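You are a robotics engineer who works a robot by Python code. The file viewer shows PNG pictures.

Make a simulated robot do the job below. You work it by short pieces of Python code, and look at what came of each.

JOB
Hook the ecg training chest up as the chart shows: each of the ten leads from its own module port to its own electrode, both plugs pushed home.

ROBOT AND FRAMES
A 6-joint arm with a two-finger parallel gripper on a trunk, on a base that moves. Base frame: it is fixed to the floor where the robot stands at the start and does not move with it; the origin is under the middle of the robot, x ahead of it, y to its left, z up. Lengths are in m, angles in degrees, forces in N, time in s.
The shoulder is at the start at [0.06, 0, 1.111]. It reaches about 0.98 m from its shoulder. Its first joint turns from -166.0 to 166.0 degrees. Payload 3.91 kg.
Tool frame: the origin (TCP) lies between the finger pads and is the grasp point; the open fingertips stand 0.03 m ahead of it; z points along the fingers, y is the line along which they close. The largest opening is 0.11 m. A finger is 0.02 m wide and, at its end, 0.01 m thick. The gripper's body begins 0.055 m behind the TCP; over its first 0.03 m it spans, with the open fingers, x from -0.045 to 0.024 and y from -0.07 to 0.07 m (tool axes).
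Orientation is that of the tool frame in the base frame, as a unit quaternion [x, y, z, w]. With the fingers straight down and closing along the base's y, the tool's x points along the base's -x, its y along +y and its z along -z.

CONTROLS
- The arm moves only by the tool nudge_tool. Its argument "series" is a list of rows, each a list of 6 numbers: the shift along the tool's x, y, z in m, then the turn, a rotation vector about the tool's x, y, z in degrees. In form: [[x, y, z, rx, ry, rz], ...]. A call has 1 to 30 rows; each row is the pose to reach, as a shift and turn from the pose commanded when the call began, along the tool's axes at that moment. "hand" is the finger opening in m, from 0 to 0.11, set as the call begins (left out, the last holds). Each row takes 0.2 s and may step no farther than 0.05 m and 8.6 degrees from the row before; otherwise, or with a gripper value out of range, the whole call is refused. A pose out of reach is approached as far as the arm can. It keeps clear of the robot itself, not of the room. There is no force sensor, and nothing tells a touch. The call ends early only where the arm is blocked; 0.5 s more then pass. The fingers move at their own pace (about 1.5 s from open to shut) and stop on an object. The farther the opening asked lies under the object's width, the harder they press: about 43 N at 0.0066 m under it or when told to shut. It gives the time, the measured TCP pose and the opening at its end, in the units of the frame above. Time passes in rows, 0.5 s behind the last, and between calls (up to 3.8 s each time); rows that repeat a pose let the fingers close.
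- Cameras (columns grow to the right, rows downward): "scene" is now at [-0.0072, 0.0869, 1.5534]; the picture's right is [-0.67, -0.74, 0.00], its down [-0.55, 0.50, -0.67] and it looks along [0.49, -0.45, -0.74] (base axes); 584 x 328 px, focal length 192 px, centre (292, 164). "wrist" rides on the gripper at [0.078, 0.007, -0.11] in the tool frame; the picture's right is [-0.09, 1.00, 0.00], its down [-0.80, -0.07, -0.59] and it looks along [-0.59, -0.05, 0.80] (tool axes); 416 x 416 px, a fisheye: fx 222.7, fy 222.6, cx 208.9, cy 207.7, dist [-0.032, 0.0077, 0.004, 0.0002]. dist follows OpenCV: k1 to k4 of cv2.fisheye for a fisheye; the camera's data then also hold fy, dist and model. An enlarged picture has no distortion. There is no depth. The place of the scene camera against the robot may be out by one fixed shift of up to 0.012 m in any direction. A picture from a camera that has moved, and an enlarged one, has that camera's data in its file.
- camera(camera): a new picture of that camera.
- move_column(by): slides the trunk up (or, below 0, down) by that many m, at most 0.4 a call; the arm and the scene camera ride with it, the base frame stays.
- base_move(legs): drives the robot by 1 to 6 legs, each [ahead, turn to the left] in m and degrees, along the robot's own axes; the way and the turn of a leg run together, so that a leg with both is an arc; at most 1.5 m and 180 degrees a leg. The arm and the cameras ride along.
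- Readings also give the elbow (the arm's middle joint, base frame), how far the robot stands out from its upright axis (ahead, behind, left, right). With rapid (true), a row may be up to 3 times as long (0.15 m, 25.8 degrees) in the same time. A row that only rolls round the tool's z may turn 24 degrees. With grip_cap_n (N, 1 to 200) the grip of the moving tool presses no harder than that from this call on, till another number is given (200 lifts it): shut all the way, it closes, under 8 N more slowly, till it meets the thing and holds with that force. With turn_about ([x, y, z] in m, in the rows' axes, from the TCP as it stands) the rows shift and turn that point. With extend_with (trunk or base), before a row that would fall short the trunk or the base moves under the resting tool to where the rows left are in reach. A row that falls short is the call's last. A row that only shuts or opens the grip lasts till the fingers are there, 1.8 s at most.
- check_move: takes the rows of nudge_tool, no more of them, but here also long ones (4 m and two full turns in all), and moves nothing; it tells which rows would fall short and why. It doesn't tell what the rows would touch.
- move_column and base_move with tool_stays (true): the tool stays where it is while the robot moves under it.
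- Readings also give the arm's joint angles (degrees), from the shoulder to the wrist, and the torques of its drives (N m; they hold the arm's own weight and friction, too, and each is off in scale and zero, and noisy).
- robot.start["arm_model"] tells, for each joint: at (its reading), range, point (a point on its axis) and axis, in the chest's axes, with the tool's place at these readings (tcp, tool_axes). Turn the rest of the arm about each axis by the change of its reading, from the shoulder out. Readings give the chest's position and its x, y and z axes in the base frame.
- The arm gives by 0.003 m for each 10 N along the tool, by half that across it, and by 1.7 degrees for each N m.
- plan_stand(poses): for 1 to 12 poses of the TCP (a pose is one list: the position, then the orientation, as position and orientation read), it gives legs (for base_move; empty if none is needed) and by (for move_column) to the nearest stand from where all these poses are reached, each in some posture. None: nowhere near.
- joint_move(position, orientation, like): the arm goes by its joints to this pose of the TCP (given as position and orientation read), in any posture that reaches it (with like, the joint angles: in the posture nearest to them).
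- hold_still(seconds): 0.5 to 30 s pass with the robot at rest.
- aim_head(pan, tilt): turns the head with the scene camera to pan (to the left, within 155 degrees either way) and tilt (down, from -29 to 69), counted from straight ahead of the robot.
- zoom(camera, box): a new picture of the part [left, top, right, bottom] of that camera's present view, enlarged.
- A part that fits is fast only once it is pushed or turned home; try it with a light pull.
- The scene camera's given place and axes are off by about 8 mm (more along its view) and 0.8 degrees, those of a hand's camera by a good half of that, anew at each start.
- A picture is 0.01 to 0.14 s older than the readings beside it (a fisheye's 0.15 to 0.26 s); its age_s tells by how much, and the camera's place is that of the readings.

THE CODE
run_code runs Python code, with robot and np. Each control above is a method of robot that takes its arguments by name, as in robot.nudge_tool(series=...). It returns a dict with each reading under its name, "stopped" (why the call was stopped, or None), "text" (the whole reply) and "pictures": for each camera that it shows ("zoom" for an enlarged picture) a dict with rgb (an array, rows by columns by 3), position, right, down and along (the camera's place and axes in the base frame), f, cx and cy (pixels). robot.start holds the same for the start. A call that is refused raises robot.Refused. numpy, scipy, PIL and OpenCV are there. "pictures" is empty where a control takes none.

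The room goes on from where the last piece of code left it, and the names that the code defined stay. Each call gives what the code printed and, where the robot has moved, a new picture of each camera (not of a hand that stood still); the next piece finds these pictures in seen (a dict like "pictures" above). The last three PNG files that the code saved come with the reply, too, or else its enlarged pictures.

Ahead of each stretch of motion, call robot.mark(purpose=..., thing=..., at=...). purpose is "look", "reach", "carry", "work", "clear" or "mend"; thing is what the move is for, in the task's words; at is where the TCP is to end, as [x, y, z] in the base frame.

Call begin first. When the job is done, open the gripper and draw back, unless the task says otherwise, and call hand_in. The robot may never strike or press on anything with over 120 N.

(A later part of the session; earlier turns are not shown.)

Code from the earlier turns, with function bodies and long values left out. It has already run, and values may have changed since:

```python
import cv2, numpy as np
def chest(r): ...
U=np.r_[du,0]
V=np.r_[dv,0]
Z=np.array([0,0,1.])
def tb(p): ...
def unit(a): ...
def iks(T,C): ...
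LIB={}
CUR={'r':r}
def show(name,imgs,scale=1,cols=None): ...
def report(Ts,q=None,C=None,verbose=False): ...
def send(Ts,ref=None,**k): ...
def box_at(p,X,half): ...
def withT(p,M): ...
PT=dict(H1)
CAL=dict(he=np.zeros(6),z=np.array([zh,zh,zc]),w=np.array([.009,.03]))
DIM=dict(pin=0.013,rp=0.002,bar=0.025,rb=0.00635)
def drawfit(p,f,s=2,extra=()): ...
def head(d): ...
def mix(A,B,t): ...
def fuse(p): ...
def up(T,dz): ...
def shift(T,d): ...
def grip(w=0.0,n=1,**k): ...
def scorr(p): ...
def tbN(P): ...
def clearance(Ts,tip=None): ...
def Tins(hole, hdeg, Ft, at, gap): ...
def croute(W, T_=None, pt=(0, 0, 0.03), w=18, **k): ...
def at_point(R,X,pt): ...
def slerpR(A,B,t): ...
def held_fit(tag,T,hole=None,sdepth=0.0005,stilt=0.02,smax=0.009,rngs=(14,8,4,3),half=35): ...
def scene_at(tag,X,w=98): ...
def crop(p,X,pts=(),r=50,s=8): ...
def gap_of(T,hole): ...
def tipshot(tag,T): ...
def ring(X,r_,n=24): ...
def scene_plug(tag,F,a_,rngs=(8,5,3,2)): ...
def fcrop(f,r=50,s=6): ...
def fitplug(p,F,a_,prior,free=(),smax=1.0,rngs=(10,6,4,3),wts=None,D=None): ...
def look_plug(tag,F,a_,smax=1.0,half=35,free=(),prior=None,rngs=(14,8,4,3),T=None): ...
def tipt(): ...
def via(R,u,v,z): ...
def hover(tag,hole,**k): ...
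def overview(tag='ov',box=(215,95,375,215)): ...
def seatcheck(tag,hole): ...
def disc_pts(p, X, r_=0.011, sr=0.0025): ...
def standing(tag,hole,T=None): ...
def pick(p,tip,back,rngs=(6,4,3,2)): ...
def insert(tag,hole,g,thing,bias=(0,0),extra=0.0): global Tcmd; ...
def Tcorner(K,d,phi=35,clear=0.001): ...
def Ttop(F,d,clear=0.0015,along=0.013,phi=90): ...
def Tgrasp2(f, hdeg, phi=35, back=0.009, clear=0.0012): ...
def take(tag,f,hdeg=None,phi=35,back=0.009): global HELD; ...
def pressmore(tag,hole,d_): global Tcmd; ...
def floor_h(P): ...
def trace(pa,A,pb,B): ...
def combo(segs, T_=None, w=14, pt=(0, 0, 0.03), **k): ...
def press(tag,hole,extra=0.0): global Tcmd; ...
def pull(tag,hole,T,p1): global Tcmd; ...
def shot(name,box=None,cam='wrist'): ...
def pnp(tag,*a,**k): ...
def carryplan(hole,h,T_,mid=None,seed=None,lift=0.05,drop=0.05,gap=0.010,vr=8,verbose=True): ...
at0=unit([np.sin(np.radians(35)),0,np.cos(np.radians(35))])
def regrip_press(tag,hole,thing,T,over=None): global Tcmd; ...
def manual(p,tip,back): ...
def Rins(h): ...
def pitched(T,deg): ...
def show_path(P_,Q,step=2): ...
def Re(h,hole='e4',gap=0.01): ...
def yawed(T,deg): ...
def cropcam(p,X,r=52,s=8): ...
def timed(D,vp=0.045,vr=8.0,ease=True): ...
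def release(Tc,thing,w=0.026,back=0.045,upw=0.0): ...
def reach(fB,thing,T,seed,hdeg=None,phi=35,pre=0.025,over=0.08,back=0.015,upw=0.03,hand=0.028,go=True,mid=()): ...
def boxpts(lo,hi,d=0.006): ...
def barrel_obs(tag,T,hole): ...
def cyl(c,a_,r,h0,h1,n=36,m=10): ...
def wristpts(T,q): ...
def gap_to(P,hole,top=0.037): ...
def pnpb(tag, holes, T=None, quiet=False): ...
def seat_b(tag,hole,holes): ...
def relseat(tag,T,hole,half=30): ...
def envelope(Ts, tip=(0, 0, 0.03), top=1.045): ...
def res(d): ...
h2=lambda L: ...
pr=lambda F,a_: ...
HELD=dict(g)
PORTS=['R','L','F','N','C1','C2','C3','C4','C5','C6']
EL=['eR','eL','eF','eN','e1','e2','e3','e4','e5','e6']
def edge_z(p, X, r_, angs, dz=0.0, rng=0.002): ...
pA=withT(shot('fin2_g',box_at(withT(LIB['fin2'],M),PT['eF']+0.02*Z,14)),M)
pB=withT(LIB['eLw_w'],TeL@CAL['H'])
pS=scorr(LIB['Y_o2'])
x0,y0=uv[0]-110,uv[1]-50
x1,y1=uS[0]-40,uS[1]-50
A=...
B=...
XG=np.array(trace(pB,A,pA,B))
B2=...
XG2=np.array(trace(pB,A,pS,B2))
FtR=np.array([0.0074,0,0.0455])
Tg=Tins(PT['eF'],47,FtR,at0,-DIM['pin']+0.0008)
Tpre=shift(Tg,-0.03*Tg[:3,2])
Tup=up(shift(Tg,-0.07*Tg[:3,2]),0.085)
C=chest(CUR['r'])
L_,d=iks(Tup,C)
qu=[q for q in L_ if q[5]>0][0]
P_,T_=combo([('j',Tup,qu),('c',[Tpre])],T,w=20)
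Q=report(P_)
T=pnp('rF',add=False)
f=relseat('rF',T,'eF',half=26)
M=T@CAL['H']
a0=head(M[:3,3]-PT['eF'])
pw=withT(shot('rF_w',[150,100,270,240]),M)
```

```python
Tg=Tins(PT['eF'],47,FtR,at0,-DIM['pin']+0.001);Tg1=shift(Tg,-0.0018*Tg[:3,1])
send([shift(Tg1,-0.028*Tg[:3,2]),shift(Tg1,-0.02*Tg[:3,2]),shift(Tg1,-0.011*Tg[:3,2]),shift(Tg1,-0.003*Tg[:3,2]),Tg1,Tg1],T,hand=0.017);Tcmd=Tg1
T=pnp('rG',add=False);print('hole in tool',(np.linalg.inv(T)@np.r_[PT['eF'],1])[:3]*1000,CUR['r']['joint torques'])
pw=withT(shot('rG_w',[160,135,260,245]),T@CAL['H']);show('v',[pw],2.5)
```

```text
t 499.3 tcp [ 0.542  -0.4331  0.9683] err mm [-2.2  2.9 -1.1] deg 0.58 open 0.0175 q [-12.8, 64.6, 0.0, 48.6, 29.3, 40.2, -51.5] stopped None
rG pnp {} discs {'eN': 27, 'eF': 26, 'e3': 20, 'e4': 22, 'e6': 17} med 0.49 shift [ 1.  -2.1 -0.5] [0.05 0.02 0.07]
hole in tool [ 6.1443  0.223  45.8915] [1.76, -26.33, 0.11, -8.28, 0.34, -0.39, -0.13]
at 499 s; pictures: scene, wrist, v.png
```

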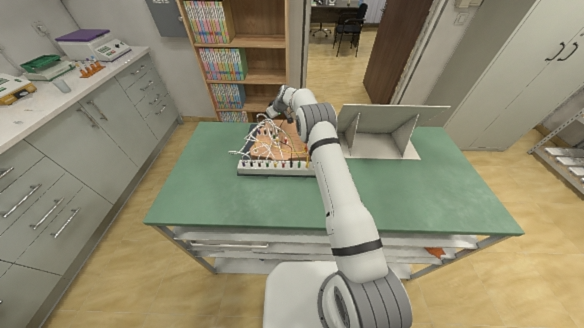

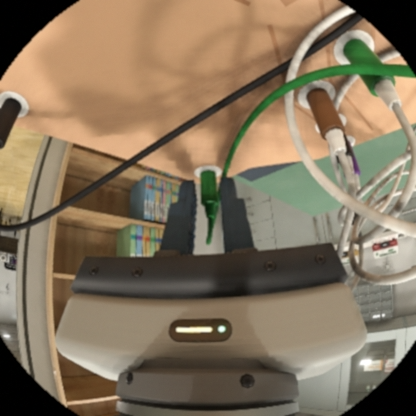

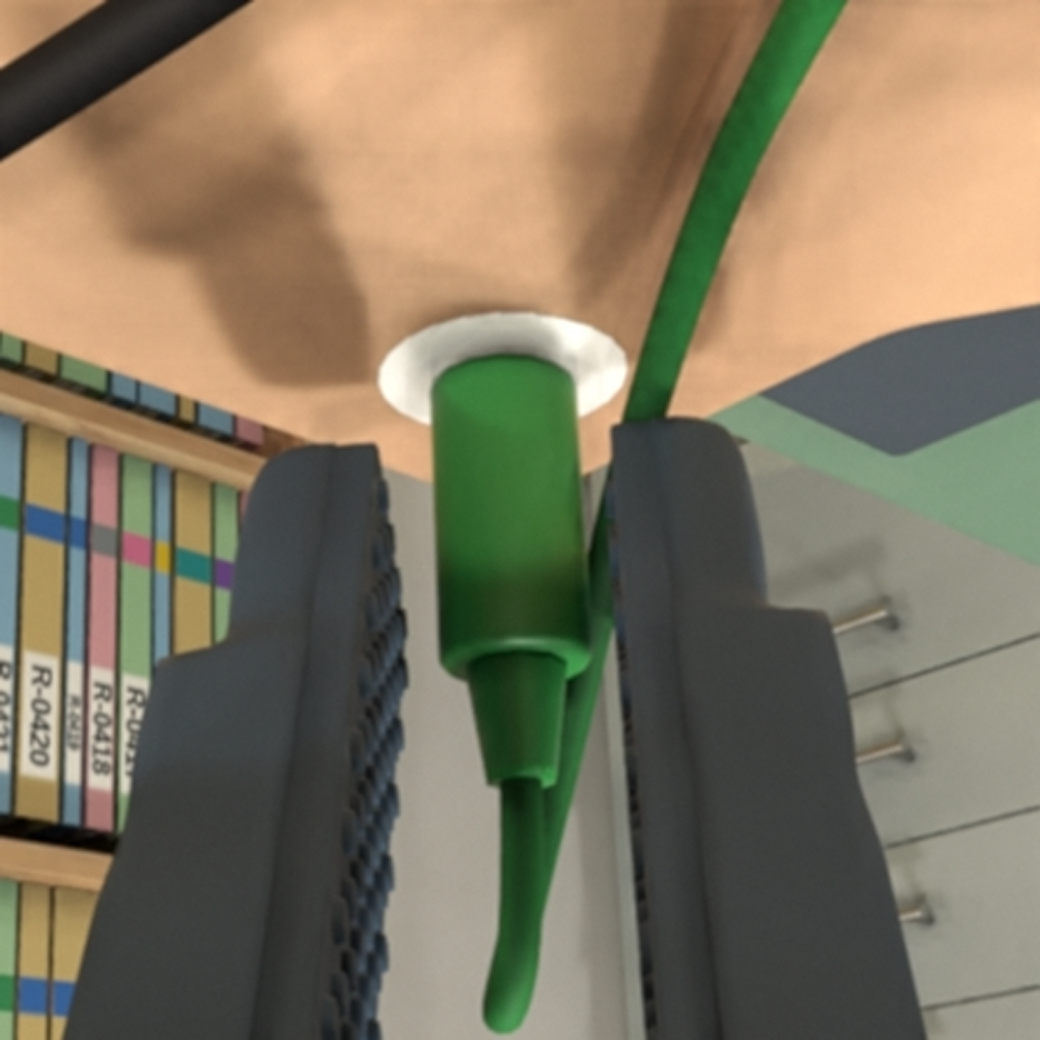

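```python
T1=shift(T,0.0006*T[:3,1]);robot.mark(purpose='work',thing='green lead F, press plug home in electrode F',at=up(T1,-0.001)[:3,3].tolist())
send([T1],T);grip(0.0);Tcmd=T1
T2=pnp('rH',add=False);x=(np.linalg.inv(T2)@np.r_[PT['eF'],1])[:3];print('hole in tool',x*1000,CUR['r']['joint torques'])
assert CUR['r']['opening']<0.0125
Tn=up(Tcmd,-0.023)
send([mix(Tcmd,Tn,t) for t in (.25,.5,.75,1)]+[Tn,Tn],Tcmd);Tcmd=Tn
T=pnp('rI',add=False);f=relseat('rI',T,'eF',half=24);print('short of cmd',1000*(T[2,3]-Tcmd[2,3]),CUR['r']['joint torques'])
pI=f['p'];show('v',[drawfit(f['p'],f)])
```

```text
t 499.9 tcp [ 0.5418 -0.4325  0.9671] err mm [-0.   3.1 -0.9] deg 0.16 open 0.0175 q [-12.8, 64.8, 0.0, 48.4, 29.2, 40.2, -51.3] stopped None
t 500.7 open 0.0114 tcp [ 0.5419 -0.4324  0.9666] None
rH pnp {} discs {'eF': 25, 'e3': 18, 'e4': 27, 'e6': 15} med 0.34 shift [ 0.9 -1.5 -0.4] [ 0.12  0.11 -0.02]
hole in tool [ 6.2946 -0.0871 44.1409] [1.42, -27.17, 0.06, -8.66, 0.26, -0.38, -0.11]
t 502.0 tcp [ 0.5415 -0.4337  0.9647] err mm [-0.3  1.9 19.7] deg 2.11 open 0.0114 q [-12.7, 64.7, 0.0, 50.1, 32.1, 37.4, -54.3] stopped None
rI pnp {} discs {'eF': 21, 'e3': 20, 'e4': 20, 'e6': 13} med 0.30 shift [ 1.  -1.3 -0.9] [ 0.08  0.06 -0.  ]
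eF disc n 20 res 0.25 front - disc [-0.08  0.08  0.07] rms 0.66 elev 25
short of cmd 19.365083926815796 [1.04, -5.47, 0.13, 5.75, -1.89, 2.38, -0.09]
at 502 s; pictures: scene, wrist, v.png
```

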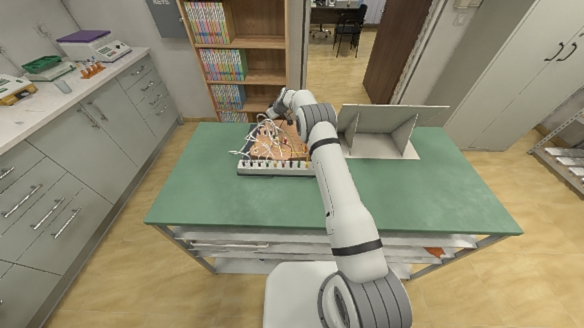

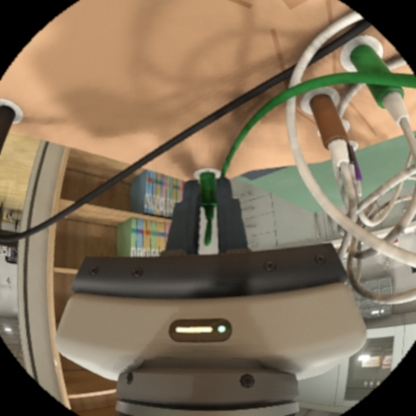

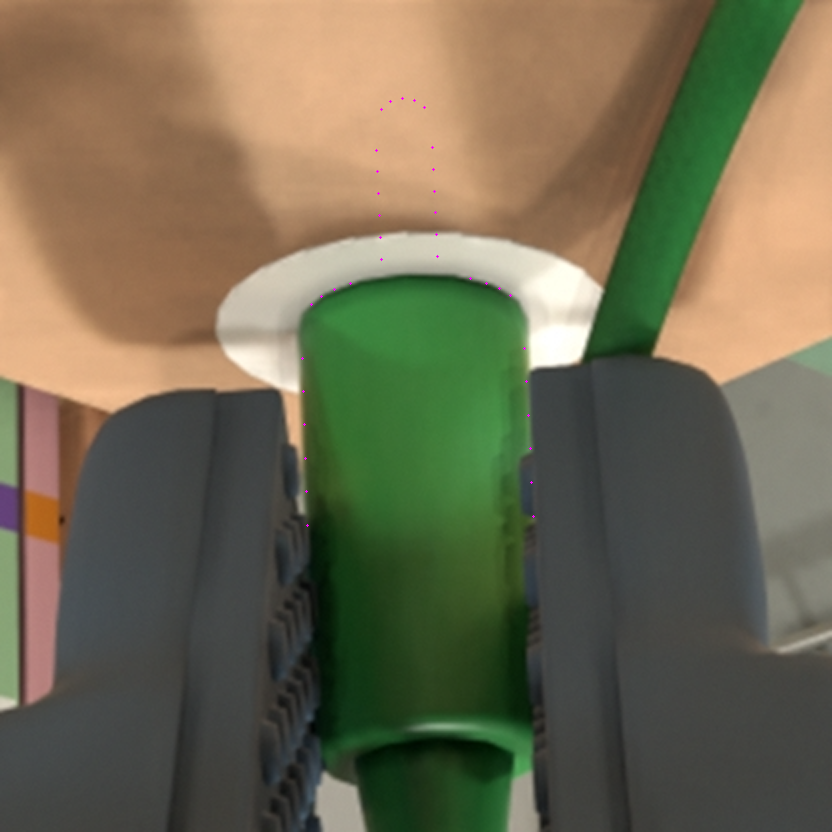

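```python
zs=T[2,3];Tp=Tcmd.copy();Tp[2,3]=zs+0.003
send([mix(Tcmd,Tp,0.5),mix(Tcmd,Tp,0.85),Tp,Tp,Tp],Tcmd);Tcmd=Tp
T=pnp('rJ',add=False);f=relseat('rJ',T,'eF',half=24);print('short of cmd',1000*(T[2,3]-Tcmd[2,3]),CUR['r']['joint torques'])
show('v',[pI['rgb'][90:230,90:320],f['p']['rgb'][90:230,90:320]],4)
```

```text
t 503.1 tcp [ 0.5419 -0.4331  0.9657] err mm [ 0.1  2.5 -1.6] deg 0.13 open 0.0114 q [-13.0, 64.7, 0.0, 48.7, 29.0, 39.7, -51.0] stopped None
rJ pnp {} discs {'eF': 23, 'e3': 17, 'e4': 29} med 0.78 shift [ 1.1 -2.   0.4] [0.05 0.06 0.04]
eF disc n 20 res 0.46 front - disc [-0.08  0.08  0.24] rms 0.75 elev 27
short of cmd -1.949648984058805 [-1.12, -29.57, 0.02, -9.87, 0.79, -0.04, -0.03]
at 503 s; pictures: scene, wrist, v.png
```

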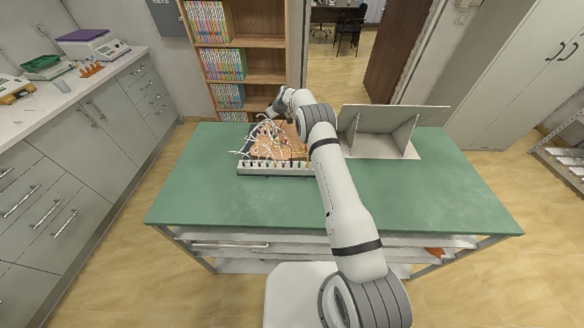

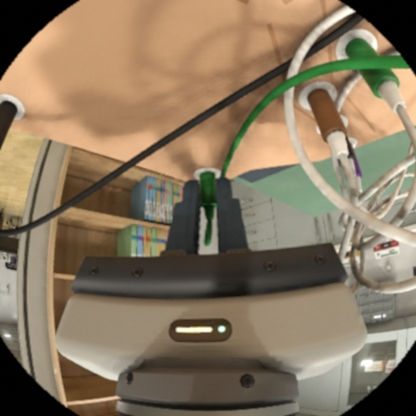

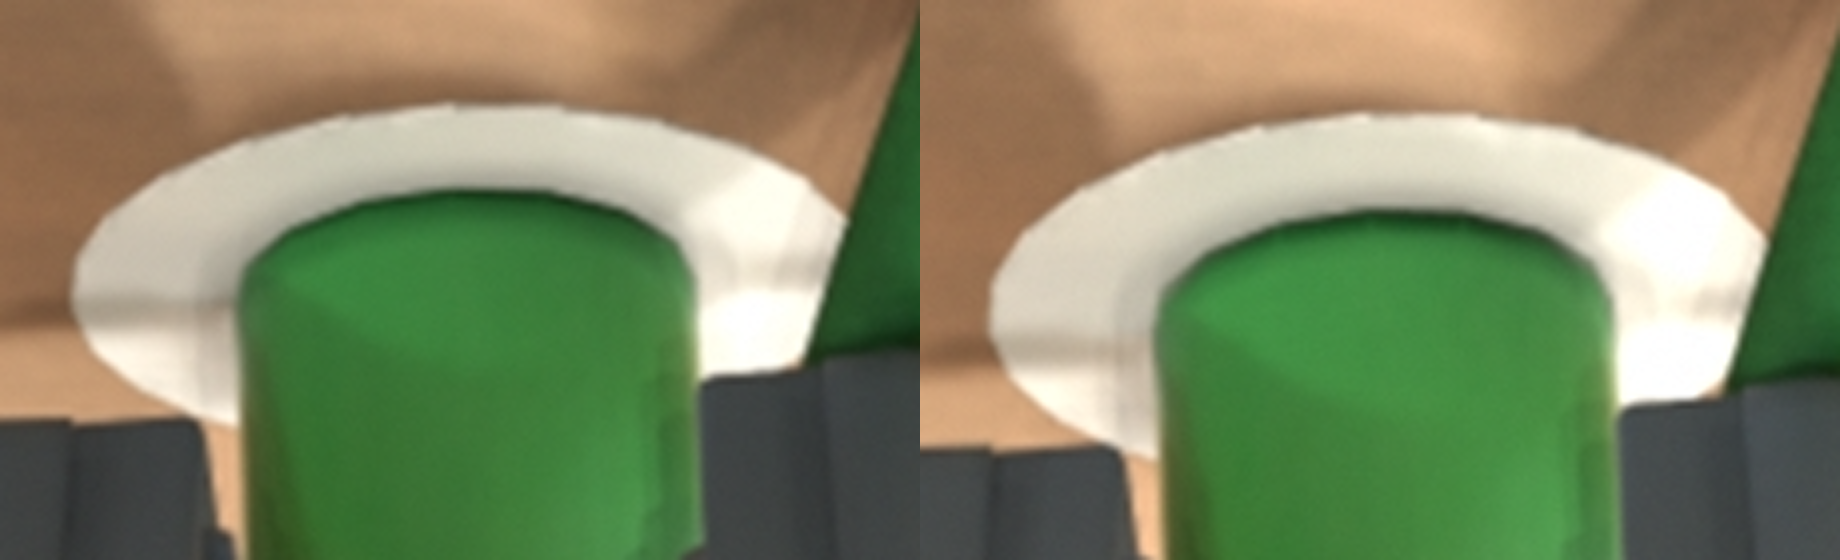

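```python
Tn=up(Tcmd,-0.0035);Tr=shift(Tn,-0.04*Tn[:3,2])
robot.mark(purpose='clear',thing='green lead F, plug in electrode F',at=Tr[:3,3].tolist())
send([Tn],Tcmd);grip(0.018)
send([mix(Tn,Tr,0.25),mix(Tn,Tr,0.7),mix(Tn,Tr,0.98),Tr,Tr],Tn);Tcmd=Tr
T=pnp('rK',add=False);f=relseat('rK',T,'eF',half=24)
for h in['eN','e3','e4']:relseat('rK',T,h)
show('v',[drawfit(f['p'],f)])
```

```text
t 503.6 tcp [ 0.5418 -0.4332  0.9656] err mm [-0.   2.5  1.8] deg 0.33 open 0.0114 q [-13.0, 64.8, 0.0, 48.7, 29.3, 39.5, -51.2] stopped None
t 504.4 open 0.0187 tcp [ 0.5426 -0.4313  0.9642] None
t 505.8 tcp [ 0.5257 -0.4499  0.997 ] err mm [-0.5  2.6  0.4] deg 0.39 open 0.0187 q [-11.9, 58.6, 0.0, 56.2, 30.6, 39.2, -53.3] stopped None
rK pnp {} discs {'eN': 28, 'eF': 26, 'e3': 18, 'e4': 26, 'e5': 13, 'e6': 12} med 0.51 shift [ 0.9 -1.7  0.2] [0.1  0.06 0.08]
eF disc n 23 res 0.39 front - disc [-0.02  0.01  0.15] rms 1.06 elev 32
eN disc n 27 res 0.52 front - disc [-0.   -0.01  0.2 ] rms 1.25 elev 41
e3 disc n 17 res 0.58 front - disc [ 0.18  0.01 -0.57] rms 0.98 elev 51
e4 disc n 24 res 0.61 front - disc [ 0.05 -0.01  0.02] rms 0.84 elev 45
at 506 s; pictures: scene, wrist, v.png
```

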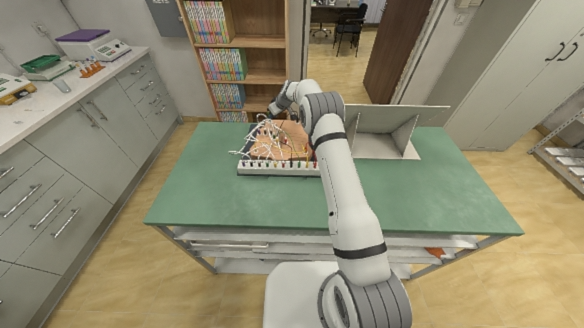

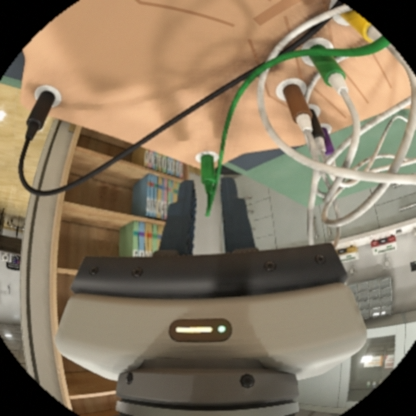

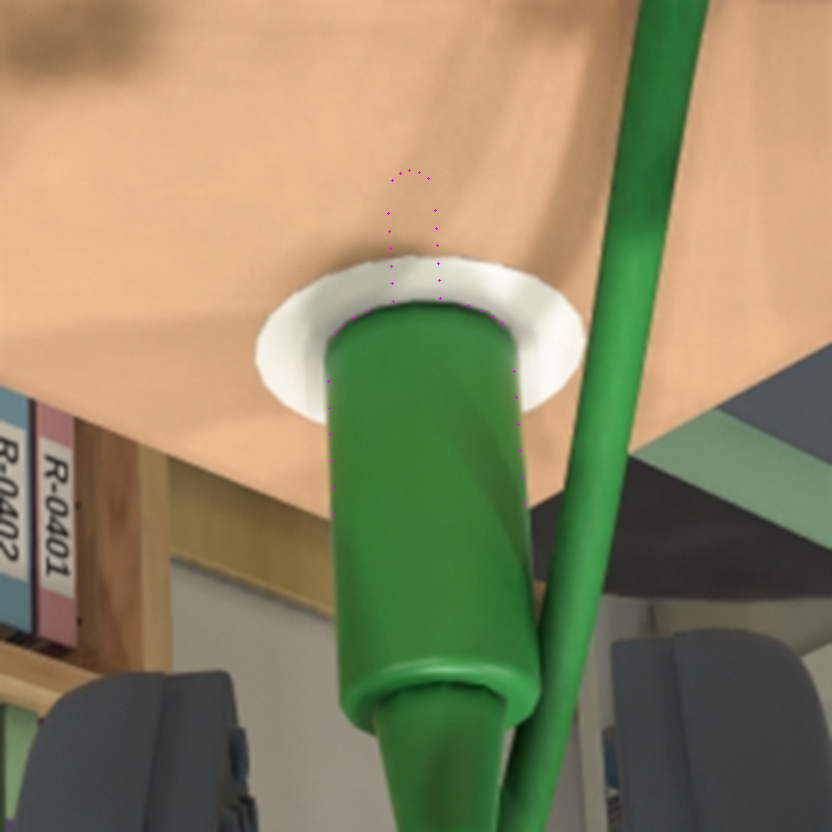

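```python
Tf2=via(Re(40,'eF'),0.34,-0.60,1.22)
P_,T_=croute([up(shift(Tr,-0.03*Tr[:3,2]),0.09),Tf2],Tr,w=24);Q=report(P_);print(envelope(P_))
robot.mark(purpose='clear',thing='ecg training chest',at=Tf2[:3,3].tolist())
send(P_+[P_[-1]],T_,hand=0.07)
CUR['r']=robot.hold_still(seconds=8)
shot('end');T=pnpb('end',['eN','eF','e1','e4','eL','e6'],T=fuse(LIB['end']),quiet=True);M=T@CAL['H']
for h in['eF','eN','e1','eL']:relseat('end',T,h,half=14)
ps=scorr(shot('end_s',[228,108,338,182],'scene'));show('v',[ps],2.5)
for h in PORTS+EL:
    p=scene_at('end_c',PT[h]+0.012*Z,17) ;C_=np.array(p['position']);vw=unit((PT[h]-C_)*[1,1,0]);X=PT[h]
    f=fitplug(p,X+0.0002*Z,-Z,lambda F,a_:np.r_[(F-X)@vw/0.0001,a_[:2]/0.003],rngs=(8,5,3),wts=dict(b=1,p=0,f=.8,r=.3,t=0));print(h,np.round(1000*(tb(f['F'])-tb(X)),1),'%.1f'%f['rms'],end=' | ')
```

```text
12 rows; lim ok True ikerr 0.0000 maxstep [2 6 0 8 2 3 2] end [  0  11   0  95  28  49 -53]
[-5, 36, 75, 59, 81, 103, 125, 147, 168, 185, 247, 248]
t 508.8 tcp [ 0.3238 -0.6112  1.2618] err mm [-0.9  1.7  0.3] deg 0.58 open 0.0702 q [-0.2, 11.3, 0.0, 94.7, 28.4, 48.7, -52.0] stopped None
eF disc n 26 res 0.58 front - disc [ 0.07 -0.08  0.33] rms 0.30 elev 41
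eN disc n 29 res 0.39 front - disc [ 0.   -0.    0.18] rms 0.34 elev 46
e1 disc n 24 res 0.42 front - disc [-0.    0.   -0.18] rms 0.79 elev 56
eL disc n 24 res 1.59 front - disc [-0.29  0.11 -0.06] rms 1.02 elev 48
R [ 0.1  0.4 -0.3] 0.4 | L [ 0.   0.4 -0.2] 0.3 | F [ 0.   0.3 -0.1] 0.5 | N [-0.   0.2  0.1] 0.4 | C1 [-0.   0.1 -0.1] 0.4 | C2 [-0.  0. -0.] 0.3 | C3 [ 0.  -0.  -0.1] 0.5 | C4 [ 0.  -0.1 -0. ] 0.3 | C5 [ 0.  -0.1  0.1] 0.3 | C6 [ 0.1 -0.3 -0.2] 0.3 | eR [ 0.   0.2 -0.2] 0.5 | eL [ 0.1 -0.2 -0.2] 0.4 | eF [-0.   0.1  0. ] 0.9 | eN [0.  0.4 0. ] 0.2 | e1 [ 0.  -0.2 -0.1] 0.6 | e2 [-0.   0.1  0.1] 0.6 | e3 [ 0.  -0.1  0.1] 0.4 | e4 [ 0.  -0.2  0.3] 0.6 | e5 [ 0. -0.  0.] 0.4 | e6 [ 0.  -0.1  0.2] 0.4 |
at 517 s; pictures: scene, wrist, v.png
```

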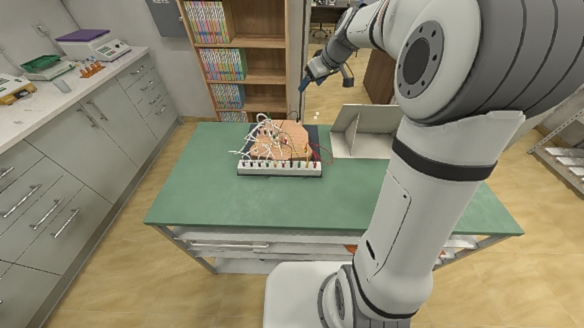

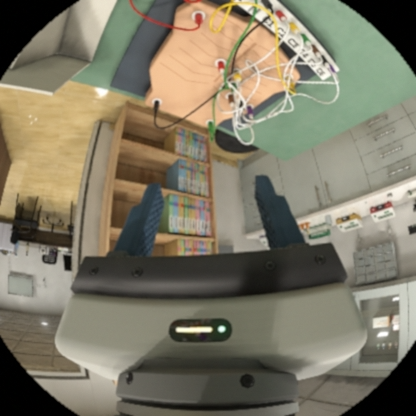

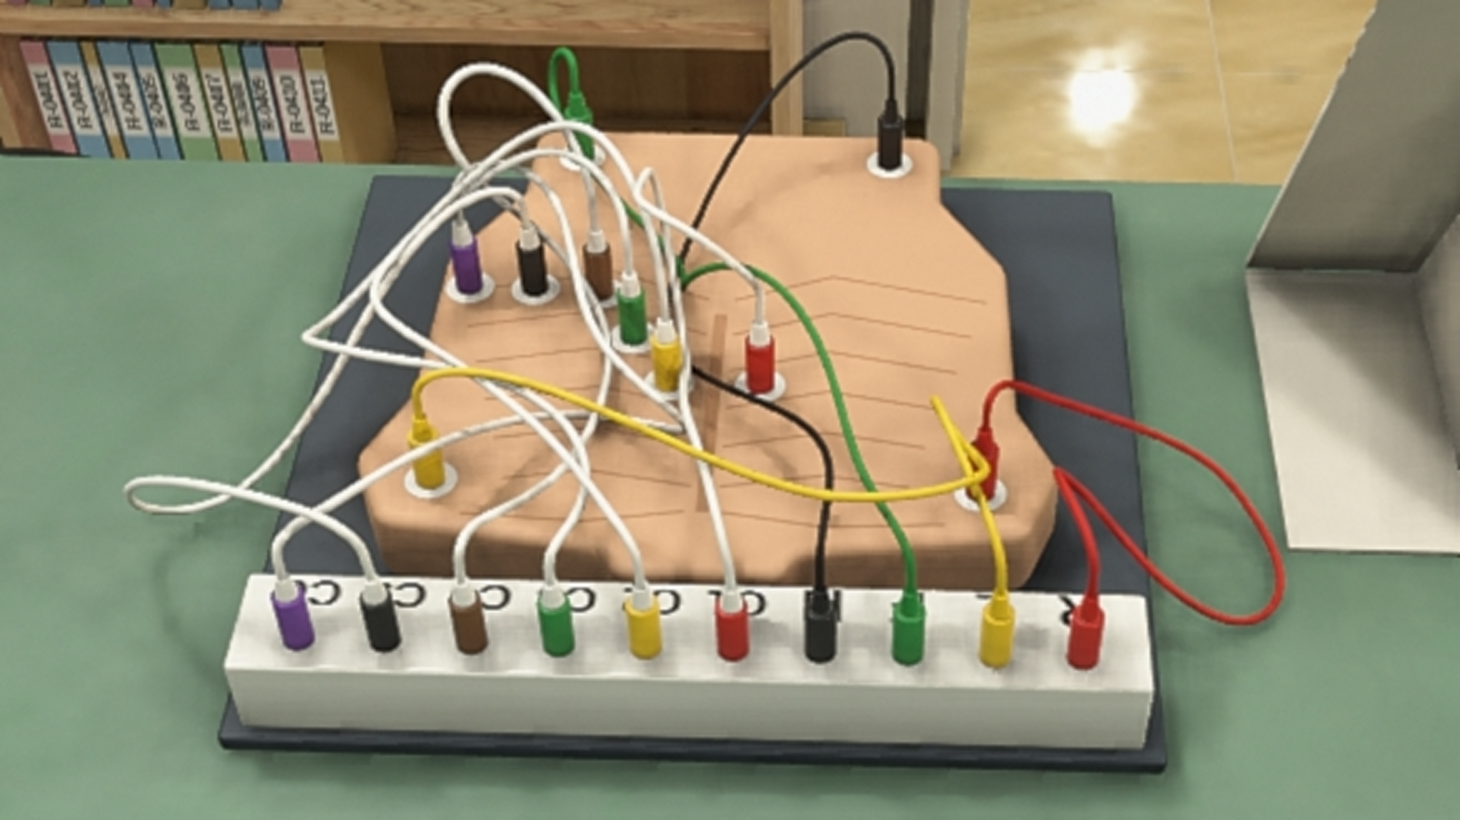

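```python
def watch(tag):
    shot(tag);M=T@CAL['H'];out={}
    for h in['eF','eN']:
        v=[]
        for k in range(3):
            p=withT(shot(tag+h,box_at(withT(LIB[tag],M),PT[h]+0.006*Z,10)),M);a0=head(M[:3,3]-PT[h]);angs=a0+np.arange(-40,21,10)
            v.append([np.median(edge_z(p,PT[h],DIM['rb'],angs,rng=0.002)),np.median(edge_z(p,PT[h],0.011,angs,rng=0.0015))])
        v=np.mean(v,0);out[h]=p;print(CUR['r']['time'],h,'foot %.2f disc %.2f diff %.2f'%(v[0],v[1],v[0]-v[1]))
    return out
w0=watch('w0');CUR['r']=robot.hold_still(seconds=30);w1=watch('w1')
show('v',[w['eF']['rgb'][::-1,::-1][130:290,130:290] for w in(w0,w1)],5)
```

```text
516.8 eF foot -0.18 disc -0.36 diff 0.18
516.8 eN foot -0.36 disc -0.42 diff 0.06
546.8 eF foot -0.18 disc -0.36 diff 0.18
546.8 eN foot -0.35 disc -0.45 diff 0.10
at 547 s; pictures: scene, wrist, v.png
```

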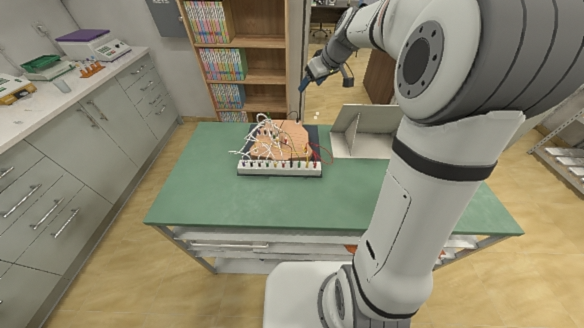

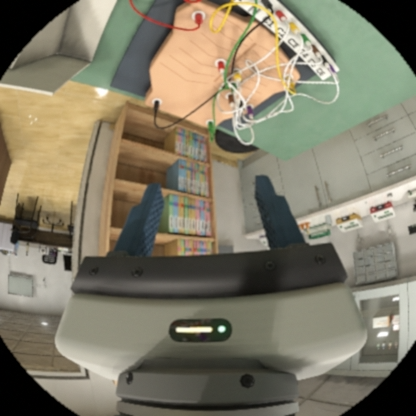

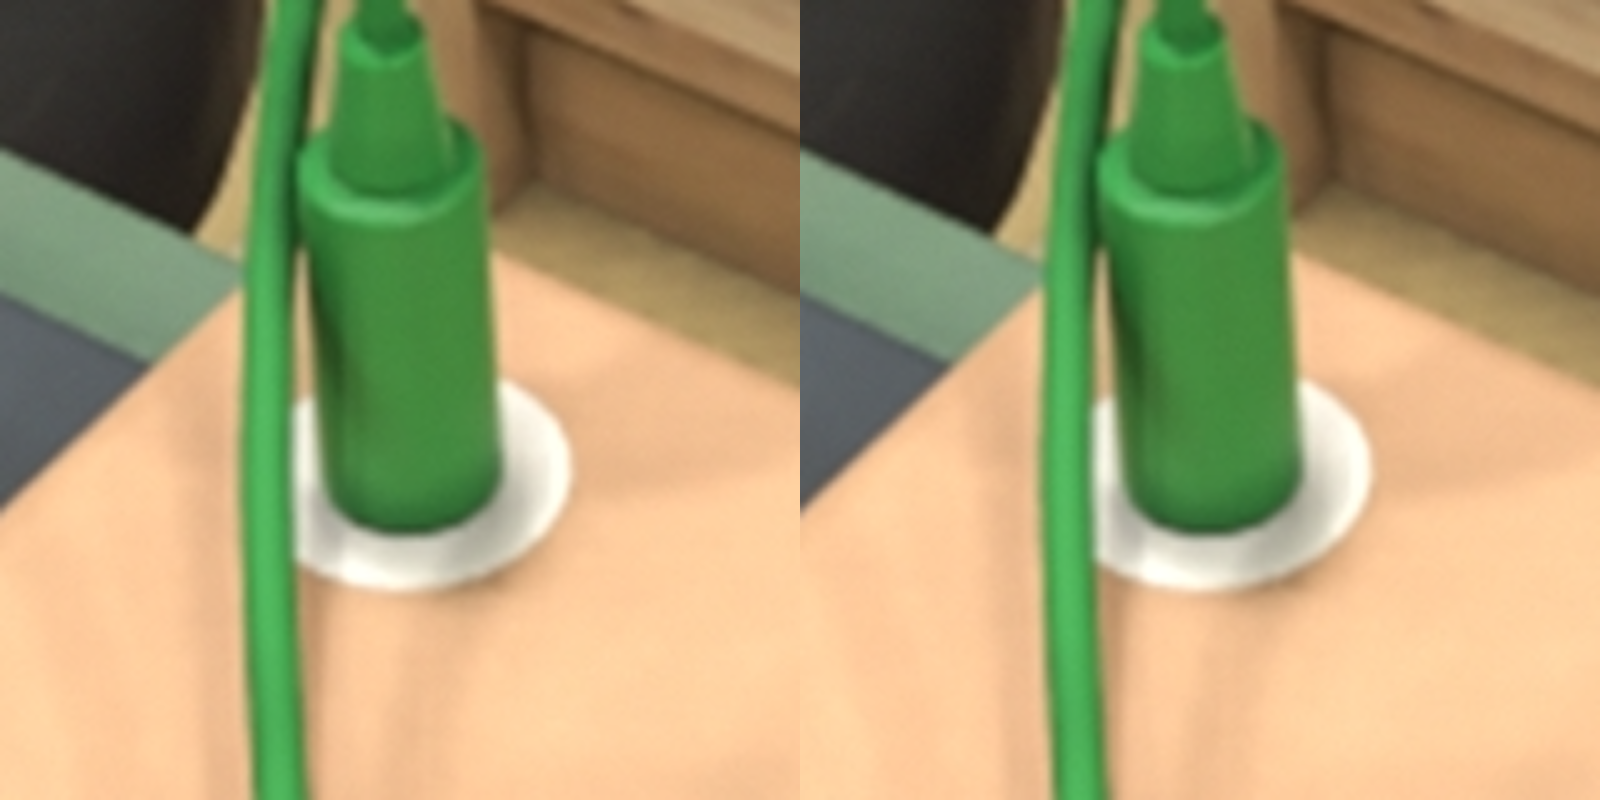

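Request:
hand_in()

```text
Handed in.
```

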